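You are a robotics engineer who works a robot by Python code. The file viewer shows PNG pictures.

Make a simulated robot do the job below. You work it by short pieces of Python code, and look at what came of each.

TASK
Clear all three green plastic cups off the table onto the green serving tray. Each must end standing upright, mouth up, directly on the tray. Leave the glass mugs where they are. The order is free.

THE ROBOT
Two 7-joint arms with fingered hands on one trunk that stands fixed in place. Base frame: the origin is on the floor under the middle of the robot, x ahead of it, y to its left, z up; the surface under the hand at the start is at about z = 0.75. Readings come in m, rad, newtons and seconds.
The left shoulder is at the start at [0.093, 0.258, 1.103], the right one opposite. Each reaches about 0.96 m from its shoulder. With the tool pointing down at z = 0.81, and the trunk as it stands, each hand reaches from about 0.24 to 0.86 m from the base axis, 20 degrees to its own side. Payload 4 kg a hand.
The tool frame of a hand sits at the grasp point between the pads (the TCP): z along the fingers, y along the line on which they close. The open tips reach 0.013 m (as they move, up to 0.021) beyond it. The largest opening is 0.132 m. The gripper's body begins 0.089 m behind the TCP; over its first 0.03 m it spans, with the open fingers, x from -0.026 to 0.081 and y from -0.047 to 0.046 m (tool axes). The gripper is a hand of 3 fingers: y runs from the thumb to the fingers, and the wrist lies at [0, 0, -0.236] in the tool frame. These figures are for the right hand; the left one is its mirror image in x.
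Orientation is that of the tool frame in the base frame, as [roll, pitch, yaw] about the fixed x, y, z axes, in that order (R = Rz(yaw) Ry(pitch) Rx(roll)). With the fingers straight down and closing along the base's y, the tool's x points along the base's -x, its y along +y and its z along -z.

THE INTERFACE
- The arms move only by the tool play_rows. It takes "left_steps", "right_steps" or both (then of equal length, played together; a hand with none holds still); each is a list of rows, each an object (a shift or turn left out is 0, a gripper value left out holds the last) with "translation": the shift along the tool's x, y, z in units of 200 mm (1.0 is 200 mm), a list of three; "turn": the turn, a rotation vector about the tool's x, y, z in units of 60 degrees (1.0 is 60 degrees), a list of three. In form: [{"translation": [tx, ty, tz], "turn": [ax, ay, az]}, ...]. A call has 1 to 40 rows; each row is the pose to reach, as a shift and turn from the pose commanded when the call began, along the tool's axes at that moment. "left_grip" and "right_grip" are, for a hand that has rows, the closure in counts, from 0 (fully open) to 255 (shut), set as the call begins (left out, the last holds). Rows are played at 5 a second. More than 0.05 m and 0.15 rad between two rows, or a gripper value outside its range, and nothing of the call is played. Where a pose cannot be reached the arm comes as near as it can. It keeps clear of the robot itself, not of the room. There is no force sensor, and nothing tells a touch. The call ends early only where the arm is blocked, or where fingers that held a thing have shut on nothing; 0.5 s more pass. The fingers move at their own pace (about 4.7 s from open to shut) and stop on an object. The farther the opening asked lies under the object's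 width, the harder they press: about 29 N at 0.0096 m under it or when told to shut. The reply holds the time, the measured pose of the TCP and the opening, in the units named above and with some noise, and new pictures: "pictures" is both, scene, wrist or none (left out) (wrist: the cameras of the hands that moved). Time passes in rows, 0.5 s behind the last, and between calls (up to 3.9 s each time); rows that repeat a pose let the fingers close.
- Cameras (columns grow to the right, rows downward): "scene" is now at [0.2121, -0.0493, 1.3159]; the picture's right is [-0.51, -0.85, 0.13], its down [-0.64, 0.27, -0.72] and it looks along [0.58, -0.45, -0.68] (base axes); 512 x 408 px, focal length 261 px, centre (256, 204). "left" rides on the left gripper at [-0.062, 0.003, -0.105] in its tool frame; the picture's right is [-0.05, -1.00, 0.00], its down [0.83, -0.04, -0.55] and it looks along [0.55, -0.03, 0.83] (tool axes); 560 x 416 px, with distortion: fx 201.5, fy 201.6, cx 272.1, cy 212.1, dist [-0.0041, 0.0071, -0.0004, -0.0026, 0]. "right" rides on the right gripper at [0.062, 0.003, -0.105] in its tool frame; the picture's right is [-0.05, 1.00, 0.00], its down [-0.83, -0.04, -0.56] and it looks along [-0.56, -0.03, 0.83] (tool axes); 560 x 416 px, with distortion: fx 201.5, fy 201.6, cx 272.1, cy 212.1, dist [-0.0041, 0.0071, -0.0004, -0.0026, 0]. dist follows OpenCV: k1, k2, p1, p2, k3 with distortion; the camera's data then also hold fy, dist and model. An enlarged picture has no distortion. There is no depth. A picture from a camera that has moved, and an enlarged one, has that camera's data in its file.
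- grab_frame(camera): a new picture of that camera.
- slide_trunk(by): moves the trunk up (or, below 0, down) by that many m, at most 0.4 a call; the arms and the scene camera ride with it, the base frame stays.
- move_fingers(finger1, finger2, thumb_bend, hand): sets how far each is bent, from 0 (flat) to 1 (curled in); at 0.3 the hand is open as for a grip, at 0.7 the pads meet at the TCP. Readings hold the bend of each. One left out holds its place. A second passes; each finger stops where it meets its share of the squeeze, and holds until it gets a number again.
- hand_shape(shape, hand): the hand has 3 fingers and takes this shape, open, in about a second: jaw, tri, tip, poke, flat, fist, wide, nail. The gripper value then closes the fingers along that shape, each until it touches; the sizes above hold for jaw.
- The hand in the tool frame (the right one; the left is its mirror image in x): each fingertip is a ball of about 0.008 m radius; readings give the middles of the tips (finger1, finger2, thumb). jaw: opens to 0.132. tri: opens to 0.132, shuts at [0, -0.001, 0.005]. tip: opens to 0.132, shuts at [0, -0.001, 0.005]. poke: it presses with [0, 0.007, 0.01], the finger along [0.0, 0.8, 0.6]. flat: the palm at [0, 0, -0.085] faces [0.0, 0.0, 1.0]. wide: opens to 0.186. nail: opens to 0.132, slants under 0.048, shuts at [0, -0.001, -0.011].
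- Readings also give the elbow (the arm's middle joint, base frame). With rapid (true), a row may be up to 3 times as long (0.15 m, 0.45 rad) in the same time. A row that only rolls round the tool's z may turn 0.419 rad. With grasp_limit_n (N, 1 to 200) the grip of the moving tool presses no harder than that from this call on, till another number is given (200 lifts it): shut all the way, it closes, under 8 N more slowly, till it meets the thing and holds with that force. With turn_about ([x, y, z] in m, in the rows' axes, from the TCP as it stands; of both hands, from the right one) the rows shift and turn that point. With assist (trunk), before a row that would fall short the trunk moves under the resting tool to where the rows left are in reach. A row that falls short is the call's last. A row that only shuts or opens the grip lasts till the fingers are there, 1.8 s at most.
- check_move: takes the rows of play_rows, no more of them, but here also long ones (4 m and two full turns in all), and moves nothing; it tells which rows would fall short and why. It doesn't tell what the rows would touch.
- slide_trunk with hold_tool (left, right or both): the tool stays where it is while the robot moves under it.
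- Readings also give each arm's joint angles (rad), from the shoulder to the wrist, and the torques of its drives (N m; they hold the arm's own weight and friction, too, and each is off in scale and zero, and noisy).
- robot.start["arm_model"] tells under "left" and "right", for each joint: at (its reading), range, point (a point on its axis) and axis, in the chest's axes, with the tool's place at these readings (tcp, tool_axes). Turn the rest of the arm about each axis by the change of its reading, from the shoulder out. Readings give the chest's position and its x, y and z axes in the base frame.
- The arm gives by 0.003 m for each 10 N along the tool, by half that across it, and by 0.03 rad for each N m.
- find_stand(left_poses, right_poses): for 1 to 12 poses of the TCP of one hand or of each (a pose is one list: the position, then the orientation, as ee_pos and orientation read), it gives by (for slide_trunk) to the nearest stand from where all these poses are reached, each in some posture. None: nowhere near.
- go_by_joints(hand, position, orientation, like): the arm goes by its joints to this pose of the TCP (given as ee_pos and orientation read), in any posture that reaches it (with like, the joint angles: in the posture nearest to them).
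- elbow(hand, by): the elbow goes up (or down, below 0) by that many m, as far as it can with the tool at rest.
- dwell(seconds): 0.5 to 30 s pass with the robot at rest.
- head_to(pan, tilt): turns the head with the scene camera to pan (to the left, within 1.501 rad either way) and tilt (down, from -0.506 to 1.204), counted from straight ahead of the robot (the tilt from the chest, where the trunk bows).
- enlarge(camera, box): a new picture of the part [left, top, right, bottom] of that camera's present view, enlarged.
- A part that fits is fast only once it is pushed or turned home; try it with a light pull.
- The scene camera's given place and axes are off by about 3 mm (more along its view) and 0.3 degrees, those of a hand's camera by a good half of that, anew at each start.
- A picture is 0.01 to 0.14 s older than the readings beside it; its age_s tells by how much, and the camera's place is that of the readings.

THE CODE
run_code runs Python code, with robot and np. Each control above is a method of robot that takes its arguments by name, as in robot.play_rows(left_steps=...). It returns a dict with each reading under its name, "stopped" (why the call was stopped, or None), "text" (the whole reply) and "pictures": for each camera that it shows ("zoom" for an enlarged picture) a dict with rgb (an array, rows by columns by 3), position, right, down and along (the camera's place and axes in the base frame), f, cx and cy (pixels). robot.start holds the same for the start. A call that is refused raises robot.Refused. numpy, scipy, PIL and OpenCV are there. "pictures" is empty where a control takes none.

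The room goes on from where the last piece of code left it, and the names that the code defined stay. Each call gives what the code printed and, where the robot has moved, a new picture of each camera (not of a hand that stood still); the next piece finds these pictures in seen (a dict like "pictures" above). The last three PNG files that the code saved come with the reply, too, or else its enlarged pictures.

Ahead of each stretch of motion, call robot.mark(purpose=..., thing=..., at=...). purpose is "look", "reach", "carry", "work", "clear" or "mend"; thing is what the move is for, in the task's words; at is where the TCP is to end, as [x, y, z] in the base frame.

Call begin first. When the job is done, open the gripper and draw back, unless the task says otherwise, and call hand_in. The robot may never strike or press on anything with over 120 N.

Request:
begin()

```text
The code runs in /workdir/runs/start0.
time: 0.0
left_ee_pos: [0.5768, -0.0312, 1.0944]
left_orientation: [3.14, -0.002, 3.141]
left_gripper_width: 0.1318
left_shape: jaw
left_bend: [0.3, 0.3, 0.3]
left_fingertips: [[-0.0127, 0.0741, 0.0045], [0.012, 0.074, 0.005], [-0.0001, -0.075, 0.0043]]
left_joint angles: [1.986, 0.169, -1.159, 1.52, 1.721, -2.012, 2.988]
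left_joint torques: [29.23, -0.08, 11.66, -0.24, -0.88, -0.06, -0.01]
left_elbow: [0.4259, 0.2863, 1.1703]
right_ee_pos: [0.3509, -0.4529, 1.0855]
right_orientation: [3.141, -0.001, -3.141]
right_gripper_width: 0.1317
right_shape: jaw
right_bend: [0.3, 0.3, 0.3]
right_fingertips: [[0.0113, 0.0738, 0.005], [-0.012, 0.0743, 0.0058], [-0.0005, -0.075, 0.0044]]
right_joint angles: [0.819, 2.543, -0.504, 2.065, -0.749, 1.449, 1.485]
right_joint torques: [1.34, 12.76, 8.65, -7.56, 0.94, 0.01, -0.03]
right_elbow: [-0.0311, -0.4609, 1.3436]
trunk travel left (down, up): [-0.147, 0.314]
chest position: [0.0582, -0.002, 1.112]
chest axes: [[0.9673, 0.0006, -0.2536], [-0.0002, 1.0, 0.0017], [0.2536, -0.0016, 0.9673]]
head pan, tilt: [-0.55, 0.532]
at 0 s; pictures: scene, right, left
```

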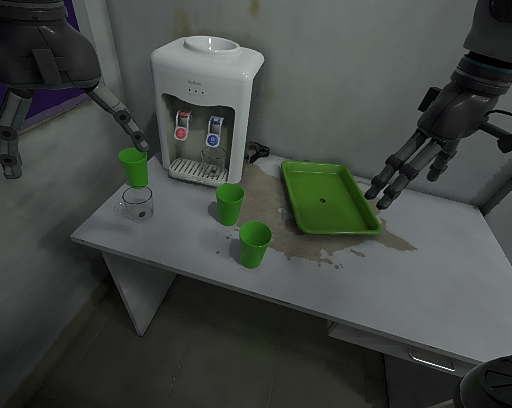

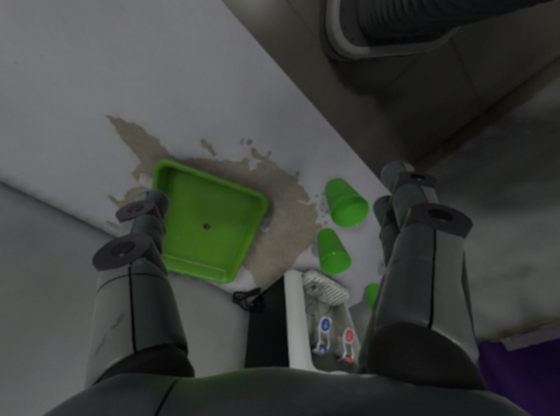

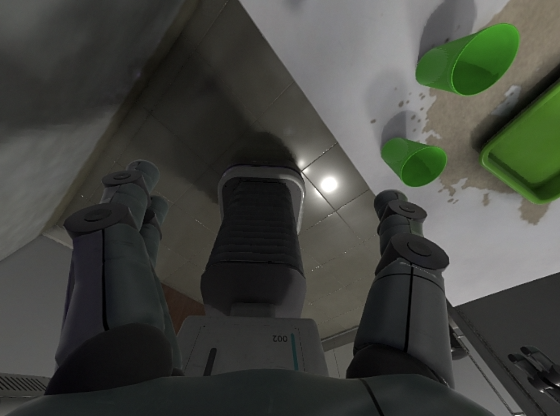

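```python
print(robot.start.keys())
import json
for k,v in robot.start['pictures'].items():
    print(k,{a:b for a,b in v.items() if a!='rgb'})
print(robot.start['arm_model'])
z1=robot.enlarge(camera='scene',box=[100,130,200,230])
z2=robot.enlarge(camera='scene',box=[190,170,290,275])
z3=robot.enlarge(camera='scene',box=[270,145,395,245])
for z in (z1,z2,z3):
    print({a:b for a,b in z['pictures']['zoom'].items() if a!='rgb'}, z['pictures']['zoom']['rgb'].shape)
```

```text
dict_keys(['stopped', 'text', 'time', 'left_ee_pos', 'left_orientation', 'left_gripper_width', 'left_shape', 'left_bend', 'left_fingertips', 'left_joint angles', 'left_joint torques', 'left_elbow', 'right_ee_pos', 'right_orientation', 'right_gripper_width', 'right_shape', 'right_bend', 'right_fingertips', 'right_joint angles', 'right_joint torques', 'right_elbow', 'trunk travel left (down, up)', 'chest position', 'chest axes', 'head pan, tilt', 'pictures', 'arm_model'])
scene {'position': array([ 0.2121, -0.0493,  1.3159]), 'right': array([-0.5055, -0.8528,  0.1311]), 'down': array([-0.6366,  0.266 , -0.7239]), 'along': array([ 0.5824, -0.4494, -0.6773]), 'f': 261.1, 'cx': 256.0, 'cy': 204.0, 'age_s': 0.045}
right {'position': array([ 0.2868, -0.4501,  1.1913]), 'right': array([5.370e-02, 9.985e-01, 5.000e-04]), 'down': array([ 0.8306, -0.0449,  0.5551]), 'along': array([ 0.5544, -0.0294, -0.8317]), 'f': 201.5, 'cx': 272.1, 'cy': 212.1, 'fy': 201.6, 'dist': array([-0.0041,  0.0071, -0.0004, -0.0026,  0.    ]), 'model': 'radial', 'age_s': 0.034}
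left {'position': array([ 0.6384, -0.0283,  1.2   ]), 'right': array([ 0.0519, -0.9986, -0.0011]), 'down': array([-0.8297, -0.0437,  0.5565]), 'along': array([-0.5558, -0.028 , -0.8309]), 'f': 201.5, 'cx': 272.1, 'cy': 212.1, 'fy': 201.6, 'dist': array([-0.0041,  0.0071, -0.0004, -0.0026,  0.    ]), 'model': 'radial', 'age_s': 0.029}
{'left': {'at': [1.98549, 0.16947, -1.1589, 1.51948, 1.72037, -2.01167, 2.98765], 'range': [[-1.15192, 2.96706], [-0.40143, 2.56563], [-2.56563, 2.56563], [0.03491, 2.51327], [-2.86234, 2.86234], [-2.00713, 2.00713], [-3.00197, 3.00197]], 'point': [[0.0356, 0.1865, -0.0002], [0.0356, 0.26, -0.0003], [0.1274, 0.2772, 0.0405], [0.3408, 0.2889, 0.1492], [0.3721, 0.1893, 0.2147], [0.4404, -0.0267, 0.3452], [0.4545, -0.0269, 0.292]], 'axis': [[-0.0004, -1.0, 0.0016], [-0.4065, 0.0016, 0.9137], [-0.9006, -0.1689, -0.4004], [0.434, -0.396, -0.8092], [-0.0243, 0.8927, -0.4499], [-0.9552, -0.1535, -0.253], [-0.2564, 0.0022, 0.9666]], 'slides': [False, False, False, False, False, False, False], 'tcp': [0.501, -0.0273, 0.1167], 'tool_axes': [[-0.9666, -0.0001, -0.2564], [0.0004, 1.0, -0.0022], [0.2564, -0.0022, -0.9666]]}, 'right': {'at': [0.81821, 2.54329, -0.5051, 2.06403, -0.74857, 1.44793, 1.48475], 'range': [[-1.15192, 2.96706], [-0.40143, 2.56563], [-2.56563, 2.56563], [0.03491, 2.51327], [-2.86234, 2.86234], [-2.00713, 2.00713], [-3.00197, 3.00197]], 'point': [[0.0354, -0.1828, 0.0004], [0.0354, -0.2563, 0.0005], [-0.0263, -0.3136, 0.0579], [-0.1453, -0.4598, 0.2062], [-0.0326, -0.4916, 0.2448], [0.2228, -0.4484, 0.2803], [0.2369, -0.4485, 0.2272]], 'axis': [[-0.0004, -1.0, 0.0016], [-0.6806, -0.0009, -0.7326], [-0.6056, -0.5621, 0.5633], [-0.0315, 0.7242, 0.6888], [0.9871, -0.0857, 0.1353], [0.0838, 0.9963, 0.0199], [0.2564, -0.0022, -0.9666]],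 'slides': [False, False, False, False, False, False, False], 'tcp': [0.2834, -0.4489, 0.0519], 'tool_axes': [[-0.9666, 0.0002, -0.2564], [0.0008, 1.0, -0.0021], [0.2564, -0.0022, -0.9666]]}}
{'position': array([ 0.2121, -0.0493,  1.3159]), 'right': array([-0.5055, -0.8528,  0.1311]), 'down': array([-0.6366,  0.266 , -0.7239]), 'along': array([ 0.5824, -0.4494, -0.6773]), 'f': 1065.4, 'cx': 688.5, 'cy': 301.9, 'age_s': 0.045} (408, 512, 3)
{'position': array([ 0.2121, -0.0493,  1.3159]), 'right': array([-0.5055, -0.8528,  0.1311]), 'down': array([-0.6366,  0.266 , -0.7239]), 'along': array([ 0.5824, -0.4494, -0.6773]), 'f': 1014.7, 'cx': 318.2, 'cy': 132.1, 'age_s': 0.045} (408, 512, 3)
{'position': array([ 0.2121, -0.0493,  1.3159]), 'right': array([-0.5055, -0.8528,  0.1311]), 'down': array([-0.6366,  0.266 , -0.7239]), 'along': array([ 0.5824, -0.4494, -0.6773]), 'f': 1065.4, 'cx': -56.1, 'cy': 240.7, 'age_s': 0.045} (408, 512, 3)
at 0 s; pictures: 002_zoom.png, 003_zoom.png, 004_zoom.png
```

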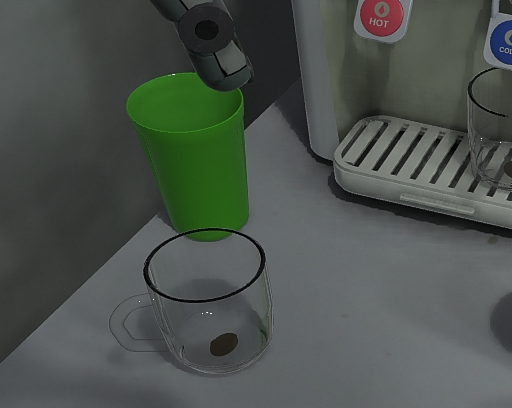

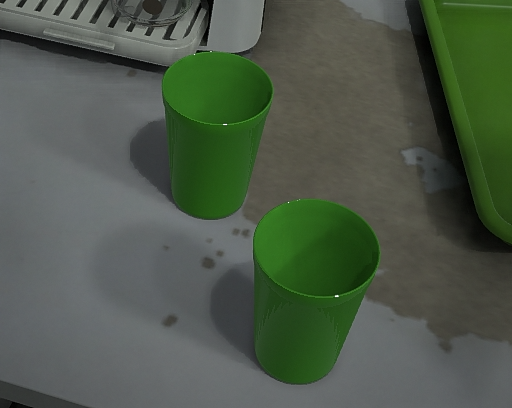

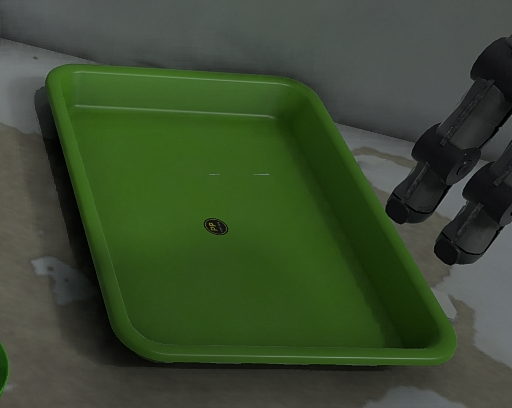

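```python
import cv2
from PIL import Image
from scipy.spatial.transform import Rotation as Rot
from scipy.optimize import least_squares
np.set_printoptions(precision=4,suppress=True)
def ray(c,u,v):
    if 'dist' in c and c['dist'] is not None:
        K=np.array([[c['f'],0,c['cx']],[0,c.get('fy',c['f']),c['cy']],[0,0,1]])
        p=cv2.undistortPoints(np.array([[[u,v]]],float),K,np.array(c['dist']))[0,0]
    else: p=[(u-c['cx'])/c['f'],(v-c['cy'])/c['f']]
    d=c['right']*p[0]+c['down']*p[1]+c['along']
    return d/np.linalg.norm(d)
def onz(c,u,v,z):
    d=ray(c,u,v); return c['position']+d*(z-c['position'][2])/d[2]
def proj(c,P):
    P=np.atleast_2d(P)-c['position']
    x=P@c['right'];y=P@c['down'];z=P@c['along']
    x=x/z;y=y/z
    if 'dist' in c and c['dist'] is not None:
        k1,k2,p1,p2,k3=c['dist'];r2=x*x+y*y
        k=1+k1*r2+k2*r2**2+k3*r2**3
        x,y=x*k+2*p1*x*y+p2*(r2+2*x*x), y*k+p1*(r2+2*y*y)+2*p2*x*y
    return np.stack([x*c['f']+c['cx'],y*c.get('fy',c['f'])+c['cy']],1)
def tri(obs):
    A=np.zeros((3,3));b=np.zeros(3)
    for c,u,v in obs:
        d=ray(c,u,v);M=np.eye(3)-np.outer(d,d);A+=M;b+=M@c['position']
    P=np.linalg.solve(A,b)
    return P,[np.linalg.norm(np.cross(P-c['position'],ray(c,u,v))) for c,u,v in obs]
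S0=robot.start['pictures']['scene'];R0=robot.start['pictures']['right'];L0=robot.start['pictures']['left']
Z1,Z2,Z3=[z['pictures']['zoom'] for z in (z1,z2,z3)]
print('sticker',tri([(Z3,216,227),(R0,206.5,226.5)]))
for n,c,u,v in [('A',Z1,208,215),('mug',Z1,218,335),('B',Z2,210,195),('C',Z2,295,352)]:
    print(n,onz(c,u,v,0.75))
for n,u,v in [('corner',70,237),('front',300,304),('front',480,358),('leftedge',125,186),('back',478,208)]:
    print(n,onz(S0,u,v,0.75))
zr1=robot.enlarge(camera='right',box=[140,150,290,290])['pictures']['zoom']
zr2=robot.enlarge(camera='right',box=[280,165,420,315])['pictures']['zoom']
zl1=robot.enlarge(camera='left',box=[360,10,560,200])['pictures']['zoom']
```

```text
sticker (array([ 0.6254, -0.652 ,  0.7444]), [np.float64(0.0018568077901288094), np.float64(0.0018568077901288524)])
A [ 0.9325 -0.1215  0.75  ]
mug [ 0.799  -0.0975  0.75  ]
B [ 0.6709 -0.3122  0.75  ]
C [ 0.5203 -0.3009  0.75  ]
corner [0.7779 0.0765 0.75  ]
front [ 0.3659 -0.3474  0.75  ]
front [ 0.0827 -0.6337  0.75  ]
leftedge [ 0.9305 -0.0818  0.75  ]
back [ 0.3522 -1.1974  0.75  ]
at 0 s; pictures: 005_zoom.png, 006_zoom.png, 007_zoom.png
```

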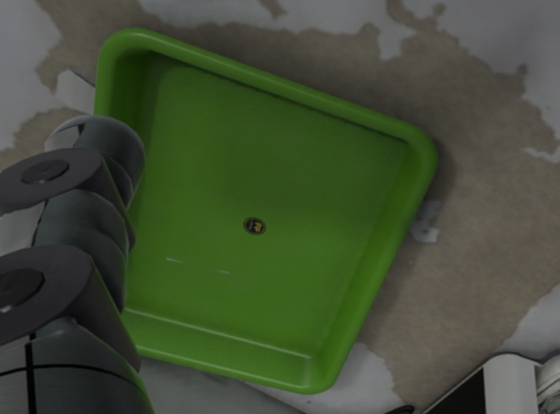

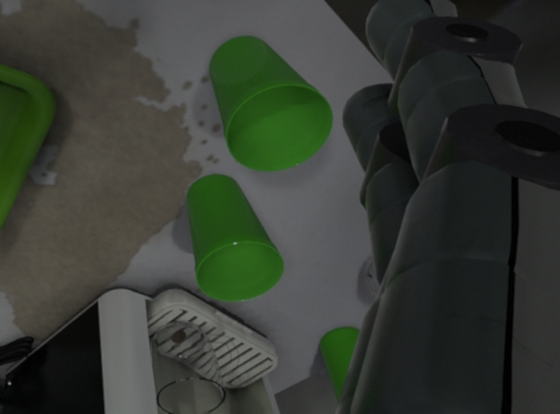

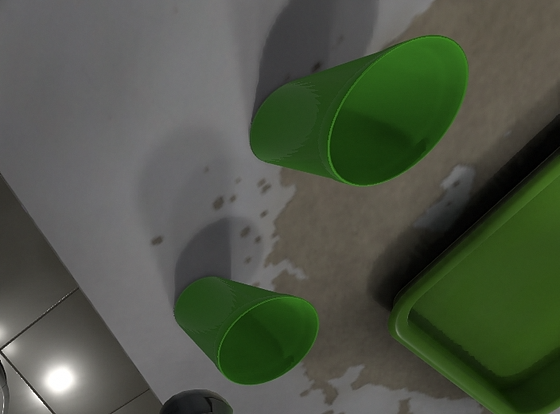

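```python
print('spot',tri([(Z2,169.5,321),(zl1,156.5,240.5)]))
print('spot2',tri([(Z2,208,263),(zl1,218,202.5)]))
print('sticker',tri([(Z3,216,227),(zr1,254.5,226.5)]))
def gmask(c):
    a=c['rgb'].astype(float)
    return ((a[...,1]>1.35*a[...,0])&(a[...,1]>1.6*a[...,2])&(a[...,1]>25)).astype(np.uint8)
def contour(c,u,v):
    m=cv2.morphologyEx(gmask(c),cv2.MORPH_CLOSE,np.ones((3,3)))
    n,l=cv2.connectedComponents(m)
    mm=(l==l[v,u]).astype(np.uint8)
    cs,_=cv2.findContours(mm,cv2.RETR_EXTERNAL,cv2.CHAIN_APPROX_NONE)
    return max(cs,key=len)[:,0].astype(float)
th=np.linspace(0,2*np.pi,90,endpoint=False)
def circ(x,y,z,r): return np.stack([x+r*np.cos(th),y+r*np.sin(th),z+0*th],1)
from scipy.spatial import ConvexHull
def sdist(c,pts,x,y,z0,h,r0,r1):
    P=proj(c,np.vstack([circ(x,y,z0,r0),circ(x,y,z0+h,r1)]))
    H=ConvexHull(P).equations
    return (pts@H[:,:2].T+H[:,2]).max(1)+0.5
obsB=[(Z2,contour(Z2,210,150)),(zr2,contour(zr2,230,230)),(zl1,contour(zl1,380,120))]
obsC=[(Z2,contour(Z2,310,300)),(zr2,contour(zr2,260,90)),(zl1,contour(zl1,250,330))]
for n,o,x0 in [('B',obsB,[.67,-.31]),('C',obsC,[.52,-.3])]:
    r=least_squares(lambda p:np.concatenate([sdist(c,q[::3],*p) for c,q in o]),x0+[.75,.12,.027,.04],loss='soft_l1')
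    print(n,r.x,np.std(r.fun))
```

```text
spot (array([ 0.5747, -0.2358,  0.7565]), [np.float64(0.0014233430550951358), np.float64(0.0014233430550952108)])
spot2 (array([ 0.6084, -0.2804,  0.7565]), [np.float64(0.0011622623780121496), np.float64(0.0011622623780122064)])
sticker (array([ 0.6252, -0.6513,  0.7454]), [np.float64(0.0014596402092207938), np.float64(0.0014596402092209057)])
B [ 0.6682 -0.3115  0.7559  0.1057  0.0265  0.0375] 3.0967030638079907
C [ 0.5211 -0.3027  0.7518  0.1064  0.0271  0.0378] 2.720779146884975
at 0 s; pictures: none, as the robot has not moved
```

```python
def adj(c,p):
    c=dict(c);R=Rot.from_rotvec(p[3:]).as_matrix()
    c['position']=c['position']+p[:3]
    for k in('right','down','along'): c[k]=R@c[k]
    return c
cA=contour(Z1,200,170); cA=cA[~((cA[:,0]>190)&(cA[:,1]<100))]; cA=cA[cA[:,1]<226]
def res(p):
    ps,pr,pl=p[:6],p[6:12],p[12:18]
    z0,h,r0,r1=p[18:22];A,B,C=p[22:24],p[24:26],p[26:28]
    out=[ps[:3]/.003,ps[3:]/.005,pr[:3]/.002,pr[3:]/.004,pl[:3]/.002,pl[3:]/.004]
    for o,X in((obsB,B),(obsC,C)):
        for (c,q),pp in zip(o,(ps,pr,pl)):
            out.append(sdist(adj(c,pp),q[::10],*X,z0,h,r0,r1)/2)
    out.append(sdist(adj(Z1,ps),cA[::10],*A,z0,h,r0,r1)/2)
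    pts=[([*p[28:30],z0],[(Z2,ps,169.5,321),(zl1,pl,156.5,240.5)]),([*p[30:32],z0],[(Z2,ps,208,263),(zl1,pl,218,202.5)]),
         ([*p[32:34],z0+.003],[(Z3,ps,216,227),(zr1,pr,254.5,226.5)])]
    for P,os in pts:
        for c,pp,u,v in os: out.append((proj(adj(c,pp),np.array(P))[0]-[u,v])/1)
    return np.concatenate(out)
p0=np.r_[np.zeros(18),.752,.106,.027,.038,.93,-.12,.668,-.311,.521,-.303,.575,-.236,.608,-.28,.625,-.651]
r=least_squares(res,p0,loss='soft_l1',x_scale=0.003)
print(r.x[:18].reshape(3,6),r.x[18:22],r.x[22:].reshape(-1,2),np.std(r.fun))
ps,pr,pl=r.x[:6],r.x[6:12],r.x[12:18]
def plan(c,z,x0=0.2,x1=1.2,y0=-1.0,y1=0.2,s=800):
    ys=np.arange(y1,y0,-1/s);xs=np.arange(x1,x0,-1/s)
    Y,X=np.meshgrid(ys,xs)
    uv=proj(c,np.stack([X.ravel(),Y.ravel(),0*X.ravel()+z],1)).astype(np.float32).reshape(*X.shape,2)
    im=cv2.remap(c['rgb'],uv[...,0],uv[...,1],cv2.INTER_CUBIC)
    im=np.clip(im*1.5,0,255).astype(np.uint8)
    for x in np.arange(x0,x1,.1):
        cv2.line(im,(0,int((x1-x)*s)),(im.shape[1],int((x1-x)*s)),(255,255,0),1);cv2.putText(im,'%.1f'%x,(0,int((x1-x)*s)-2),0,.4,(255,255,0))
    for y in np.arange(y0,y1,.1):
        cv2.line(im,(int((y1-y)*s),0),(int((y1-y)*s),im.shape[0]),(255,255,0),1);cv2.putText(im,'%.1f'%y,(int((y1-y)*s),12),0,.4,(255,255,0))
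    return im
Image.fromarray(plan(adj(S0,ps),r.x[18])).save('plan.png')
```

```text
[[-0.0001 -0.0018 -0.003  -0.0021  0.0021 -0.0026]
 [-0.0005  0.0002  0.0012  0.0022  0.0008  0.0008]
 [ 0.0005  0.0005 -0.0001  0.001  -0.      0.0007]] [0.7501 0.1064 0.0268 0.038 ] [[ 0.9223 -0.1271]
 [ 0.6691 -0.315 ]
 [ 0.5187 -0.3049]
 [ 0.5745 -0.2393]
 [ 0.6085 -0.2845]
 [ 0.617  -0.6459]] 0.2732939954345209
at 0 s; pictures: plan.png
```

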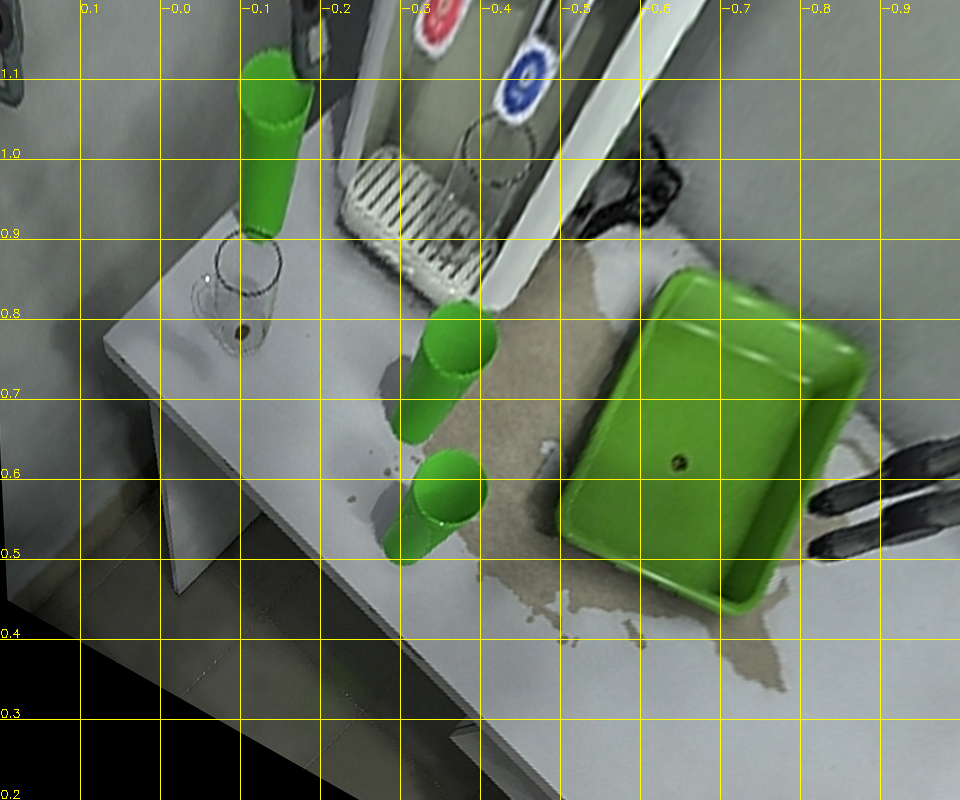

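```python
Sa,Z1a,Z2a,Z3a=[adj(c,ps) for c in (S0,Z1,Z2,Z3)]
zr1a,zr2a,Ra=[adj(c,pr) for c in (zr1,zr2,R0)];zl1a=adj(zl1,pl)
cupA,cupB,cupC=r.x[22:28].reshape(3,2)
def rrect(cx,cy,a,L,W,rc,z):
    pts=[]
    for k,(sx,sy) in enumerate([(1,1),(-1,1),(-1,-1),(1,-1)]):
        t=np.linspace(0,np.pi/2,10)+k*np.pi/2
        pts.append(np.stack([sx*(L/2-rc)+rc*np.cos(t),sy*(W/2-rc)+rc*np.sin(t)],1))
    p=np.vstack(pts)@np.array([[np.cos(a),np.sin(a)],[-np.sin(a),np.cos(a)]])+[cx,cy]
    return np.c_[p,np.full(len(p),z)]
tob=[(Z3a,np.array([[47,80],[70,64],[180,69],[280,77],[315,93],[360,170],[420,272],[456,340],[440,364],[300,364],[160,361],[112,325],[80,215]])),
(zr1a,np.array([[95,100],[102,48],[135,28],[270,73],[410,123],[438,160],[390,270],[330,386],[310,393],[220,376],[140,357]])),
(zl1a,np.array([[391,320],[400,293],[480,214],[555,146],[400,343],[480,404]]))]
def tres(p):
    o=[]
    for c,q in tob:
        H=ConvexHull(proj(c,rrect(*p))).equations
        o.append((q@H[:,:2].T+H[:,2]).max(1))
    return np.concatenate(o)
rt=least_squares(tres,[.617,-.646,-.42,.34,.24,.03,.79]);print(rt.x,np.std(rt.fun))
tc=rt.x[:2];ta=rt.x[2];tu=np.array([np.cos(ta),np.sin(ta)]);tv=np.array([-tu[1],tu[0]])
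def tuv(P): return np.array([(P[:2]-tc)@tu,(P[:2]-tc)@tv])
for c,u,v in[(Z3a,76,110),(Z3a,274,120),(Z3a,385,340),(zr1a,165,68),(zr1a,310,355),(zr1a,405,150),(Z3a,216,227)]: print('floor',tuv(onz(c,u,v,.754)))
print('wall floor',onz(Sa,25,400,0),onz(Sa,110,285,0))
print('mug base',onz(Z1a,222,335,.75), [onz(Z1a,205,265,z) for z in (.82,.83,.84)],onz(Z1a,144,268,.825),onz(Z1a,266,260,.825),onz(Z1a,110,320,.79))
print('disp',onz(Sa,163,168,.75),onz(Sa,168,177,.75),onz(Sa,238,186,.75))
print('disp top',[ (onz(Sa,152,57,z),onz(Sa,250,80,z)) for z in(1.05,1.1,1.13)])
robot.enlarge(camera='scene',box=[340,50,512,220]);robot.enlarge(camera='scene',box=[0,20,190,190]);robot.enlarge(camera='scene',box=[120,25,300,200])
```

```text
[ 0.6251 -0.6567 -0.4556  0.3624  0.2686  0.0441  0.7774] 1.8892797140504385
floor [0.1383 0.0998]
floor [ 0.1419 -0.0943]
floor [-0.1334 -0.0951]
floor [-0.1403 -0.094 ]
floor [0.14   0.1023]
floor [-0.1441  0.1056]
floor [-0.0135  0.0069]
wall floor [0.7515 0.4396 0.    ] [ 1.1069  0.0916 -0.    ]
mug base [ 0.7923 -0.1041  0.75  ] [array([ 0.787 , -0.1031,  0.82  ]), array([ 0.7754, -0.1021,  0.83  ]), array([ 0.7637, -0.101 ,  0.84  ])] [ 0.7919 -0.0685  0.825 ] [ 0.772  -0.1382  0.825 ] [ 0.7911 -0.0413  0.79  ]
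disp [ 0.9754 -0.2184  0.75  ] [ 0.9215 -0.2188  0.75  ] [ 0.7941 -0.4153  0.75  ]
disp top [(array([ 1.1383, -0.2648,  1.05  ]), array([ 0.9091, -0.4871,  1.05  ])), (array([ 0.9621, -0.2242,  1.1   ]), array([ 0.7765, -0.4042,  1.1   ])), (array([ 0.8564, -0.1998,  1.13  ]), array([ 0.697 , -0.3544,  1.13  ]))]
at 0 s; pictures: 008_zoom.png, 009_zoom.png, 010_zoom.png
```

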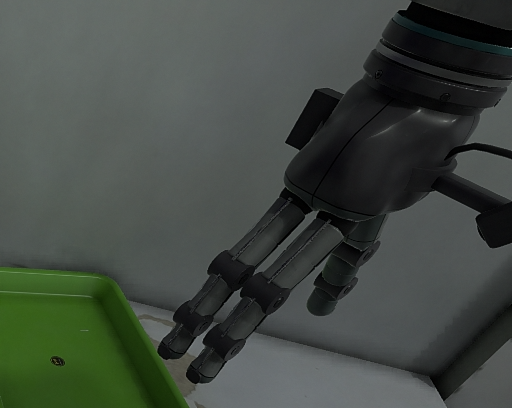

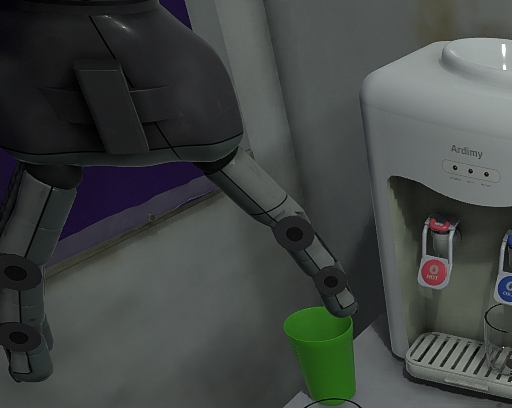

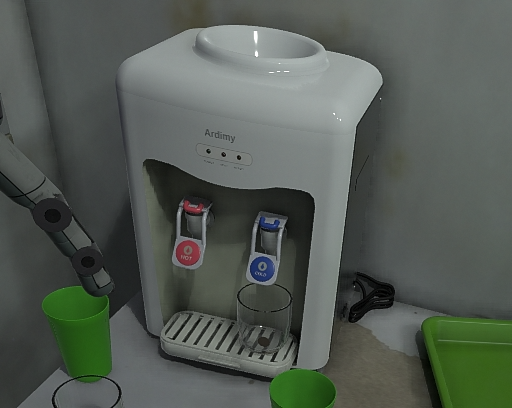

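```python
AM=robot.start['arm_model']['right']
st=robot.start
def fk(q,s=None):
    s=s or st
    Cp=np.array(s['chest position']);CR=np.array(s['chest axes']).T
    R=np.eye(3);t=np.zeros(3);pts=[]
    for i in range(7):
        p=np.array(AM['point'][i]);a=np.array(AM['axis'][i])
        pts.append(Cp+CR@(R@p+t))
        Ri=Rot.from_rotvec(a/np.linalg.norm(a)*(q[i]-AM['at'][i])).as_matrix()
        t=t+R@(p-Ri@p);R=R@Ri
    return Cp+CR@(R@np.array(AM['tcp'])+t),CR@R@np.array(AM['tool_axes']).T,np.array(pts)
lo,hi=np.array(AM['range']).T
def ik(P,R,q0):
    def f(q):
        p,r,_=fk(q);return np.r_[(p-P)*10,Rot.from_matrix(r@R.T).as_rotvec()*2,(q-q0)*.02]
    s=least_squares(f,np.clip(q0,lo+.02,hi-.02),bounds=(lo+.01,hi-.01));return s.x,np.linalg.norm(s.fun[:6])
def ori(head,pitch):
    h=np.radians(head);p=np.radians(pitch) # pitch from vertical
    d=np.array([np.cos(h),np.sin(h),0]);u=np.array([0,0,1.])
    z=d*np.sin(p)-u*np.cos(p);x=d*np.cos(p)+u*np.sin(p)
    return np.stack([x,np.cross(z,x),z],1)
def rows_from(P0,R0_,poses):
    return [{'translation':list(R0_.T@(P-P0)/0.2),'turn':list(Rot.from_matrix(R0_.T@R).as_rotvec()/np.radians(60))} for P,R in poses]
cmdP=np.array(st['right_ee_pos']);cmdR=Rot.from_euler('xyz',st['right_orientation']).as_matrix()
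tc=np.array([0.623,-0.652])
def tp(u,v): return tc+tu*u+tv*v
q=np.array(st['right_joint angles']);print(fk(q)[0]);q[6]-=np.pi
zg=0.825
seq=[('C',cupC,-10,40),('pC',tp(.08,-.025),-30,40),('B',cupB,-10,40),('pB',tp(0,.035),-30,40),('A',cupA,8,45),('A',cupA,15,50),('pA',tp(-.08,-.025),-30,45)]
for n,X,h,p in seq:
    q,e=ik(np.r_[X,zg],ori(h,p),q);pts=fk(q)[2];print(n,X,q,round(e,4),pts[3],pts[5])
c=robot.check_move(right_steps=rows_from(cmdP,cmdR,[(np.array([.4,-.38,1.0]),ori(-90,10))]+[(np.r_[X,zg],ori(h,p)) for n,X,h,p in seq]))
print(c['text'])
```

```text
[ 0.3453 -0.4504  1.0897]
C [ 0.5187 -0.3049] [-0.4122  2.0936  0.4069  2.3563 -2.3141  0.9643  0.0961] 0.0015 [ 0.2266 -0.5464  1.2272] [ 0.3692 -0.2786  1.0062]
pC [ 0.6838 -0.7097] [ 0.6895  1.1234 -0.1347  1.1893 -2.2514  1.0348 -1.2991] 0.0012 [ 0.1847 -0.5627  0.9796] [ 0.5522 -0.6336  1.006 ]
B [ 0.6691 -0.315 ] [ 0.7382  0.8505 -0.3861  1.9141 -2.5704  1.4047 -0.8949] 0.0003 [ 0.2272 -0.5058  0.9107] [ 0.5195 -0.2887  1.006 ]
pB [ 0.6384 -0.6206] [ 0.3305  1.0817  0.1682  1.6064 -2.3869  1.1914 -1.0725] 0.0004 [ 0.1357 -0.5606  0.951 ] [ 0.5069 -0.5446  1.006 ]
A [ 0.9223 -0.1271] [ 1.2917  0.0675 -0.335   0.7534 -2.8489  0.9671 -1.5235] 0.0008 [ 0.4004 -0.2708  0.9565] [ 0.7568 -0.1504  0.9921]
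A [ 0.9223 -0.1271] [ 1.2234  0.1058 -0.3136  0.8107 -2.7111  0.8738 -1.7115] 0.0001 [ 0.3892 -0.2844  0.9365] [ 0.7475 -0.1739  0.9769]
pA [ 0.5402 -0.6392] [ 0.2959  0.3139  0.8459  1.948  -2.7675  1.4325 -1.7527] 0.0003 [ 0.1272 -0.3855  0.7884] [ 0.3955 -0.5557  0.9921]
right hand would fall short: row 6, 7, 8 (row 6: joint 1, 2 at its end (1 is at the shoulder); short by 0.376 m and 3.735 rad; another posture of the arm reaches the last pose; with assist the robot looks for a place from which the rows are in reach)
right fingertips at the last pose, as now bent (base frame): [[0.511, -0.708, 0.832], [0.497, -0.7, 0.815], [0.578, -0.575, 0.825]]
at 0 s; pictures: scene
```

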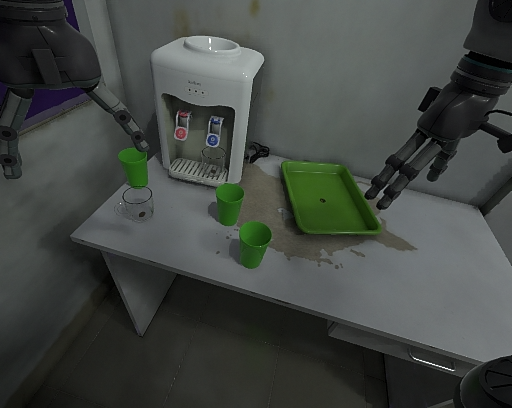

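```python
def rows_from(P0,R0_,poses):
    out=[];prev=np.zeros(3)
    for P,R in poses:
        v=Rot.from_matrix(R0_.T@R).as_rotvec();n=np.linalg.norm(v)
        if n>1e-6:
            w=v/n*(n-2*np.pi)
            if np.linalg.norm(w-prev)<np.linalg.norm(v-prev): v=w
        prev=v
        out.append({'translation':[float(a) for a in R0_.T@(P-P0)/0.2],'turn':[float(a) for a in v/np.radians(60)]})
    return out
def W(X,z,h,p): return (np.r_[X,z],ori(h,p))
pC,pB,pA=tp(.08,-.03),tp(0,.035),tp(-.08,-.03)
for pit in (40,45):
    path=[W([.4,-.38],1.0,-90,10),W(cupC,zg,-10,pit),W(cupC,.9,-10,pit),W(pC,.9,-30,pit),W(pC,zg,-30,pit),W(cupB,zg,-10,pit),W(pB,zg,-30,pit),W([.7,-.25],.95,0,45),W(cupA,zg,8,45),W(cupA,.92,8,45),W([.7,-.25],.93,0,45),W(pA,zg,-30,45)]
    c=robot.check_move(right_steps=rows_from(cmdP,cmdR,path));print(c['text'])
print(c.keys())
```

```text
right hand would fall short: row 9, 10, 11 (row 9: joint 1, 2 at its end (1 is at the shoulder); short by 0.108 m and 0.052 rad; another posture of the arm reaches the last pose; with assist the robot looks for a place from which the rows are in reach)
right fingertips at the last pose, as now bent (base frame): [[0.509, -0.713, 0.832], [0.495, -0.704, 0.815], [0.576, -0.579, 0.825]]
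right hand would fall short: row 9, 10, 11 (row 9: joint 1, 2 at its end (1 is at the shoulder); short by 0.108 m and 0.052 rad; another posture of the arm reaches the last pose; with assist the robot looks for a place from which the rows are in reach)
right fingertips at the last pose, as now bent (base frame): [[0.509, -0.713, 0.832], [0.495, -0.704, 0.815], [0.576, -0.579, 0.825]]
dict_keys(['stopped', 'text', 'right hand would fall short', 'right fingertips at the last pose, as now bent (base frame)', 'pictures'])
at 0 s; pictures: scene
```

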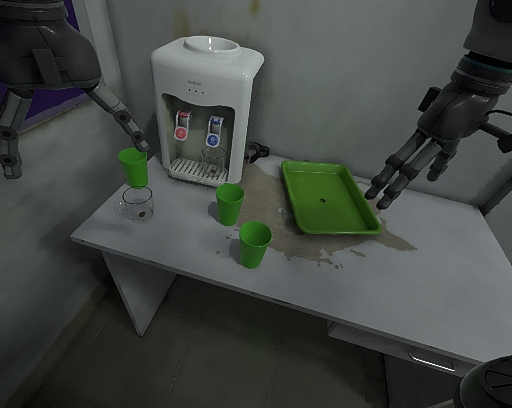

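```python
q0=np.array(st['right_joint angles'])
def pre(X,h,back,z): return np.r_[X-back*np.array([np.cos(np.radians(h)),np.sin(np.radians(h))]),z]
for h,p in((15,42),(25,45)):
  for seed in ([0.0,1.1,0.3,2.3,-2.3,1.3,-1.0],[0.2,0.8,0.0,2.3,-2.5,1.5,-1.2],[0.5,1.2,-0.3,2.3,-2.3,1.3,-1.0]):
    P=pre(cupC,h,.06,.93);q,e=ik(P,ori(h,p),np.array(seed));pts=fk(q)[2]
    print(h,p,q,round(e,4),'elbow',pts[3],'wrist',pts[5])
    print(np.array([np.r_[fk(q0+(q-q0)*s)[0],fk(q0+(q-q0)*s)[2][3]] for s in np.linspace(0,1,7)]))
```

```text
15 42 [-0.1501  0.9027  0.6983  2.4866 -1.9763  1.4352 -1.3933] 0.0003 elbow [ 0.0386 -0.5375  0.9146] wrist [ 0.3081 -0.3613  1.1056]
[[ 0.3453 -0.4504  1.0897 -0.0301 -0.4623  1.3474]
 [ 0.374  -0.4014  1.0246  0.037  -0.5244  1.3091]
 [ 0.3942 -0.3503  0.9757  0.0899 -0.569   1.2438]
 [ 0.4121 -0.3037  0.9464  0.1194 -0.5936  1.1599]
 [ 0.4314 -0.2742  0.9355  0.1201 -0.5966  1.0688]
 [ 0.4511 -0.2767  0.9345  0.0916 -0.5776  0.9831]
 [ 0.4608 -0.3204  0.93    0.0386 -0.5375  0.9146]]
15 42 [ 0.0341  0.6833  0.6212  2.4966 -2.0814  1.6355 -1.5161] 0.0003 elbow [ 0.063  -0.4869  0.8516] wrist [ 0.3081 -0.3613  1.1056]
[[ 0.3453 -0.4504  1.0897 -0.0301 -0.4623  1.3474]
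 [ 0.3695 -0.4021  1.0241  0.0349 -0.5322  1.298 ]
 [ 0.3895 -0.3524  0.9774  0.0884 -0.5785  1.2206]
 [ 0.4102 -0.3068  0.9508  0.1208 -0.5976  1.1245]
 [ 0.4326 -0.2776  0.9422  0.1267 -0.5879  1.022 ]
 [ 0.4535 -0.2797  0.9412  0.1058 -0.5501  0.9268]
 [ 0.4608 -0.3204  0.93    0.063  -0.4869  0.8516]]
15 42 [ 0.9784  2.0434 -0.7848  2.4703 -1.6782  0.613  -1.0883] 0.0009 elbow [ 0.0198 -0.5709  1.2187] wrist [ 0.3081 -0.3612  1.1056]
[[ 0.3453 -0.4504  1.0897 -0.0301 -0.4623  1.3474]
 [ 0.3644 -0.46    1.0462 -0.0267 -0.4852  1.3281]
 [ 0.386  -0.4581  1.0079 -0.0213 -0.5064  1.3076]
 [ 0.409  -0.4432  0.976  -0.014  -0.5256  1.2862]
 [ 0.4313 -0.4149  0.9517 -0.0046 -0.5429  1.264 ]
 [ 0.4498 -0.3734  0.9361  0.0067 -0.558   1.2414]
 [ 0.4608 -0.3203  0.93    0.0198 -0.5709  1.2187]]
25 45 [-0.1805  0.8071  0.7424  2.4059 -1.849   1.3826 -1.7115] 0.0004 elbow [ 0.0216 -0.5183  0.894 ] wrist [ 0.3129 -0.4008  1.0971]
[[ 0.3453 -0.4504  1.0897 -0.0301 -0.4623  1.3474]
 [ 0.3801 -0.3956  1.027   0.0397 -0.5276  1.3056]
 [ 0.4029 -0.3384  0.9813  0.0936 -0.5731  1.2345]
 [ 0.4211 -0.2895  0.9562  0.1212 -0.5957  1.1441]
 [ 0.4402 -0.2637  0.9481  0.1171 -0.594   1.0477]
 [ 0.4589 -0.2753  0.9447  0.0817 -0.5678  0.96  ]
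 [ 0.4644 -0.3302  0.93    0.0216 -0.5183  0.894 ]]
25 45 [ 0.0039  0.6144  0.6855  2.4131 -1.9529  1.5854 -1.7947] 0.0004 elbow [ 0.0508 -0.4704  0.8392] wrist [ 0.3129 -0.4008  1.0971]
[[ 0.3453 -0.4504  1.0897 -0.0301 -0.4623  1.3474]
 [ 0.3758 -0.3967  1.0281  0.0372 -0.5343  1.2957]
 [ 0.3984 -0.342   0.9856  0.0916 -0.5808  1.2142]
 [ 0.4192 -0.2953  0.9636  0.1227 -0.5979  1.1135]
 [ 0.441  -0.2704  0.9573  0.125  -0.5842  1.0075]
 [ 0.4606 -0.2809  0.9525  0.0989 -0.5405  0.9115]
 [ 0.4644 -0.3302  0.93    0.0508 -0.4704  0.8392]]
25 45 [ 1.1514  2.0606 -1.077   2.4012 -1.397   0.4902 -1.6443] 0.0016 elbow [-0.004  -0.5711  1.199 ] wrist [ 0.313  -0.4006  1.0971]
[[ 0.3453 -0.4504  1.0897 -0.0301 -0.4623  1.3474]
 [ 0.3656 -0.4611  1.048  -0.0337 -0.4855  1.324 ]
 [ 0.3875 -0.4595  1.0099 -0.0342 -0.5068  1.2994]
 [ 0.4103 -0.4452  0.9772 -0.0314 -0.5261  1.2741]
 [ 0.4324 -0.4181  0.952  -0.0254 -0.5434  1.2486]
 [ 0.4513 -0.3791  0.9358 -0.0162 -0.5584  1.2234]
 [ 0.4644 -0.3301  0.93   -0.004  -0.5711  1.199 ]]
at 0 s; pictures: none, as the robot has not moved
```

```python
hC=22
P=pre(cupC,hC,.06,.92);Rr=ori(hC,45)
q,e=ik(P,Rr,np.array([-0.3,1.0,0.8,2.4,-1.8,1.25,-1.55]));print(q,e,fk(q)[2][3])
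print(np.array([fk(q0+(q-q0)*s)[0] for s in np.linspace(0,1,9)]))
robot.mark(purpose='reach',thing='nearest green plastic cup',at=[*map(float,cupC),zg])
o=robot.go_by_joints(hand='right',position=P.tolist(),orientation=Rot.from_matrix(Rr).as_euler('xyz').tolist(),like=q.tolist())
print(o['text']);cmdP,cmdR=P,Rr
```

```text
[-0.3628  0.9149  0.8107  2.4344 -1.8518  1.2246 -1.5979] 5.460163356444806e-05 [ 0.0012 -0.5414  0.9361]
[[ 0.3453 -0.4504  1.0897]
 [ 0.3755 -0.4091  1.0379]
 [ 0.3958 -0.3642  0.994 ]
 [ 0.4101 -0.3198  0.9615]
 [ 0.4221 -0.282   0.9418]
 [ 0.4349 -0.2581  0.9332]
 [ 0.4491 -0.2552  0.9308]
 [ 0.4611 -0.2781  0.9282]
 [ 0.4631 -0.3273  0.92  ]]
time: 4.6
left_ee_pos: [0.5765, -0.0313, 1.0944]
left_orientation: [3.14, -0.002, 3.141]
left_gripper_width: 0.1318
left_shape: jaw
left_bend: [0.3, 0.3, 0.3]
left_fingertips: [[-0.0127, 0.0741, 0.0045], [0.012, 0.074, 0.005], [-0.0001, -0.075, 0.0043]]
left_joint angles: [1.986, 0.169, -1.159, 1.52, 1.721, -2.012, 2.988]
left_joint torques: [29.39, -0.06, 11.66, -0.04, -0.88, -0.09, 0.0]
left_elbow: [0.4259, 0.2863, 1.1703]
right_ee_pos: [0.4631, -0.3266, 0.9195]
right_orientation: [-3.136, -0.787, 0.376]
right_gripper_width: 0.1317
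right_shape: jaw
right_bend: [0.3, 0.3, 0.3]
right_fingertips: [[0.0113, 0.0738, 0.005], [-0.012, 0.0743, 0.0058], [-0.0005, -0.075, 0.0044]]
right_joint angles: [-0.394, 0.923, 0.843, 2.449, -1.84, 1.213, -1.583]
right_joint torques: [1.76, 12.34, 9.48, 4.51, 0.8, -0.42, 0.0]
right_elbow: [-0.0014, -0.5462, 0.9401]
trunk travel left (down, up): [-0.147, 0.314]
chest position: [0.0583, -0.0021, 1.112]
chest axes: [[0.9673, 0.0004, -0.2536], [0.0, 1.0, 0.0017], [0.2536, -0.0017, 0.9673]]
head pan, tilt: [-0.55, 0.532]
at 5 s; pictures: scene, right
```

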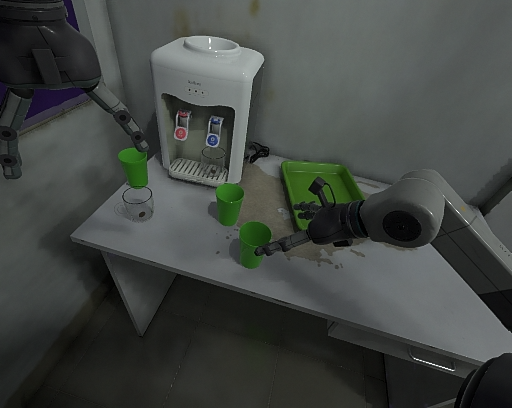

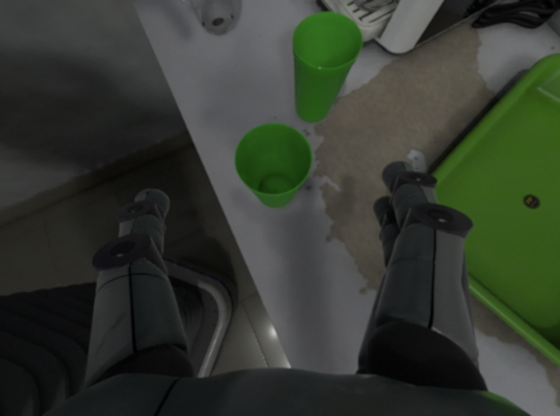

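```python
R1=seen['right']
w1=robot.enlarge(camera='right',box=[180,5,420,215])['pictures']['zoom']
w2=robot.enlarge(camera='right',box=[420,130,560,250])['pictures']['zoom']
def overlay(c,cups,name,z0=.750):
    im=c['rgb'].copy()
    for X in cups:
        for z,rr in((z0,.0268),(z0+.1064,.038)):
            for u,v in proj(c,circ(*X[:2],z,rr))[::2]:
                if abs(u)<5000 and abs(v)<5000: cv2.circle(im,(int(round(u)),int(round(v))),0,(255,0,0),-1)
    Image.fromarray(im).save(name)
w1a=adj(w1,pr)
overlay(w1a,[cupB,cupC],'ov.png');Image.fromarray(w2['rgb']).save('w2.png')
for X in (cupB,cupC):
    u,v=proj(w1a,np.r_[X,.82])[0].astype(int);ct=contour(w1,u,v)
    for cc in (w1,w1a):
        s=least_squares(lambda p:sdist(cc,ct[::3],*p,.1064,.0268,.038),[*X,.75],loss='soft_l1');print(X,s.x,np.std(s.fun))
print(onz(R1,532,201,.753),tri([(R1,532,201),(zr1,254.5,226.5)]),tri([(R1,532,201),(Z3a,216,227)]))
```

```text
[ 0.6691 -0.315 ] [ 0.6684 -0.3145  0.7485] 0.67953230419419
[ 0.6691 -0.315 ] [ 0.6676 -0.3136  0.7496] 0.6810074147675541
[ 0.5187 -0.3049] [ 0.5162 -0.3048  0.7494] 0.3662103794017418
[ 0.5187 -0.3049] [ 0.5155 -0.3041  0.7507] 0.3660842121175402
[ 0.6161 -0.646   0.753 ] (array([ 0.6174, -0.6475,  0.7522]), [np.float64(0.0007080792140208835), np.float64(0.0007080792140210437)]) (array([ 0.6093, -0.6346,  0.7635]), [np.float64(0.00011513677271599817), np.float64(0.00011513677271584281)])
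at 5 s; pictures: ov.png, w2.png
```

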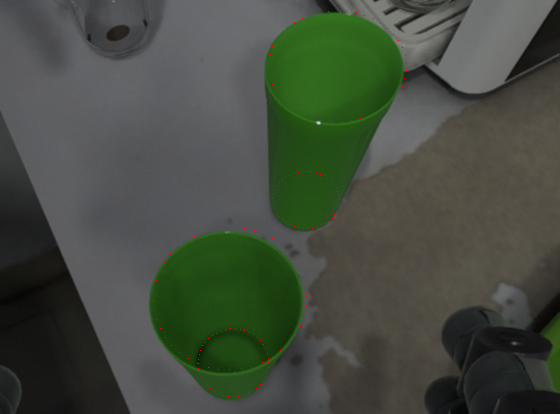

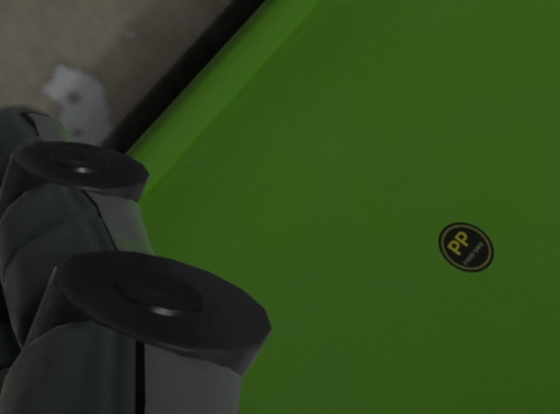

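```python
cupC=np.array([.516,-.3045]);cupB=np.array([.668,-.314])
from scipy.interpolate import PchipInterpolator
cur=np.r_[cmdP,hC,45.]   # x,y,z,heading,pitch
def spline(way,step=.035,astep=6.5,acc=.012):
    w=np.array([cur]+[np.array(a,float) for a in way])
    sc=np.array([1,1,1,step/astep,step/astep])
    t=np.r_[0,np.cumsum(np.linalg.norm(np.diff(w,axis=0)*sc,axis=1))]
    d=PchipInterpolator(t,w)(np.linspace(0,t[-1],600))
    s=np.r_[0,np.cumsum(np.linalg.norm(np.diff(d,axis=0)*sc,axis=1))]
    n=1
    while True:
        k=np.arange(n);v=np.minimum(step,np.minimum((k+.6)*acc,(n-k-.6)*acc*.7))
        if v.sum()>=s[-1]:break
        n+=1
    ss=np.cumsum(v)*s[-1]/v.sum()
    return np.stack([np.interp(ss,s,d[:,i]) for i in range(5)],1)
def mkrows(pts): return rows_from(cur[:3],ori(*cur[3:]),[(p[:3],ori(*p[3:])) for p in pts])
def show(o):
    print('stopped:',o['stopped'])
    for k in('time','right_ee_pos','right_orientation','right_gripper_width','right_bend','right_fingertips','right_joint angles','right_joint torques','right_elbow','chest position'):print(' ',k,o[k])
def go(way,step=.035,**kw):
    global cur,last
    pts=spline(way,step);last=robot.play_rows(right_steps=mkrows(pts),**kw);cur=pts[-1];show(last);return last
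def chk(way,step=.035):
    pts=spline(way,step);print(len(pts),robot.check_move(right_steps=mkrows(pts))['text'])
zg=.823
g=[*pre(cupC,hC,-.001,zg),hC,45]
chk([g])
go([g],right_grip=55,grasp_limit_n=8)
o=robot.play_rows(right_steps=[{}],right_grip=255,grasp_limit_n=8);show(o)
```

```text
7 every row is in reach
right fingertips at the last pose, as now bent (base frame): [[0.556, -0.368, 0.828], [0.54, -0.375, 0.811], [0.491, -0.234, 0.82]]
stopped: None
  time 6.5
  right_ee_pos [0.517, -0.3054, 0.8228]
  right_orientation [-3.136, -0.787, 0.376]
  right_gripper_width 0.1015
  right_bend [0.4, 0.39, 0.4]
  right_fingertips [[0.0119, 0.0574, 0.0068], [-0.0118, 0.0583, 0.0059], [-0.0002, -0.059, 0.0049]]
  right_joint angles [-0.288, 1.084, 0.408, 2.292, -2.077, 0.922, -1.468]
  right_joint torques [5.94, 13.91, 11.1, 6.0, 0.96, -0.47, -0.08]
  right_elbow [0.0432, -0.5648, 0.9603]
  chest position [0.0581, -0.0022, 1.1105]
stopped: None
  time 11.1
  right_ee_pos [0.517, -0.3054, 0.8229]
  right_orientation [-3.136, -0.787, 0.376]
  right_gripper_width 0.0
  right_bend [0.72, 0.72, 0.7]
  right_fingertips [[0.0123, 0.0033, 0.0051], [-0.0112, 0.0032, 0.0049], [0.0, -0.0071, 0.0029]]
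  right_joint angles [-0.288, 1.082, 0.408, 2.292, -2.077, 0.922, -1.468]
  right_joint torques [6.07, 13.73, 10.83, 6.32, 0.87, -0.45, -0.03]
  right_elbow [0.04, -0.5611, 0.9608]
  chest position [0.0582, -0.0022, 1.1105]
at 11 s; pictures: scene, right
```

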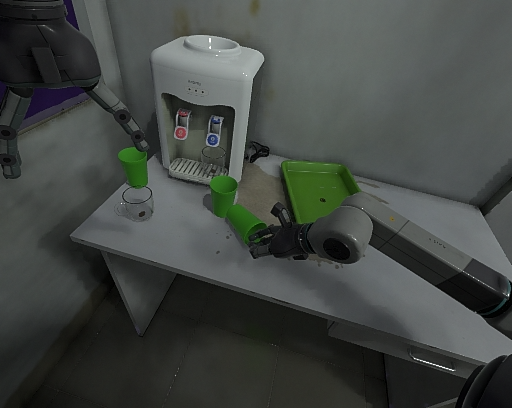

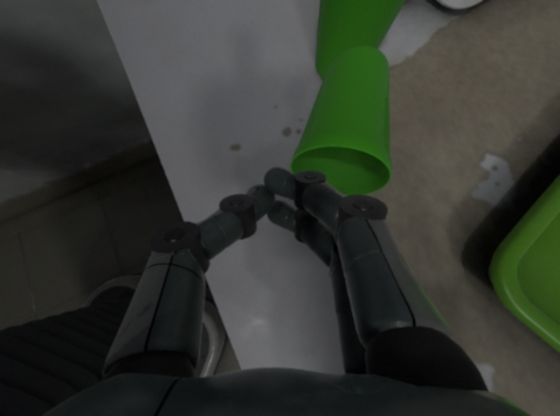

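```python
R2=seen['right'];S2=seen['scene']
a=robot.enlarge(camera='scene',box=[190,165,300,265]);print(a['text']);s3=a['pictures']['zoom']
w3=robot.enlarge(camera='right',box=[200,0,480,210])['pictures']['zoom']
w4=robot.enlarge(camera='right',box=[90,130,480,416])['pictures']['zoom']
```

```text
4.08 times; it has an f, cx and cy of its own
at 11 s; pictures: 024_zoom.png, 025_zoom.png, 026_zoom.png
```

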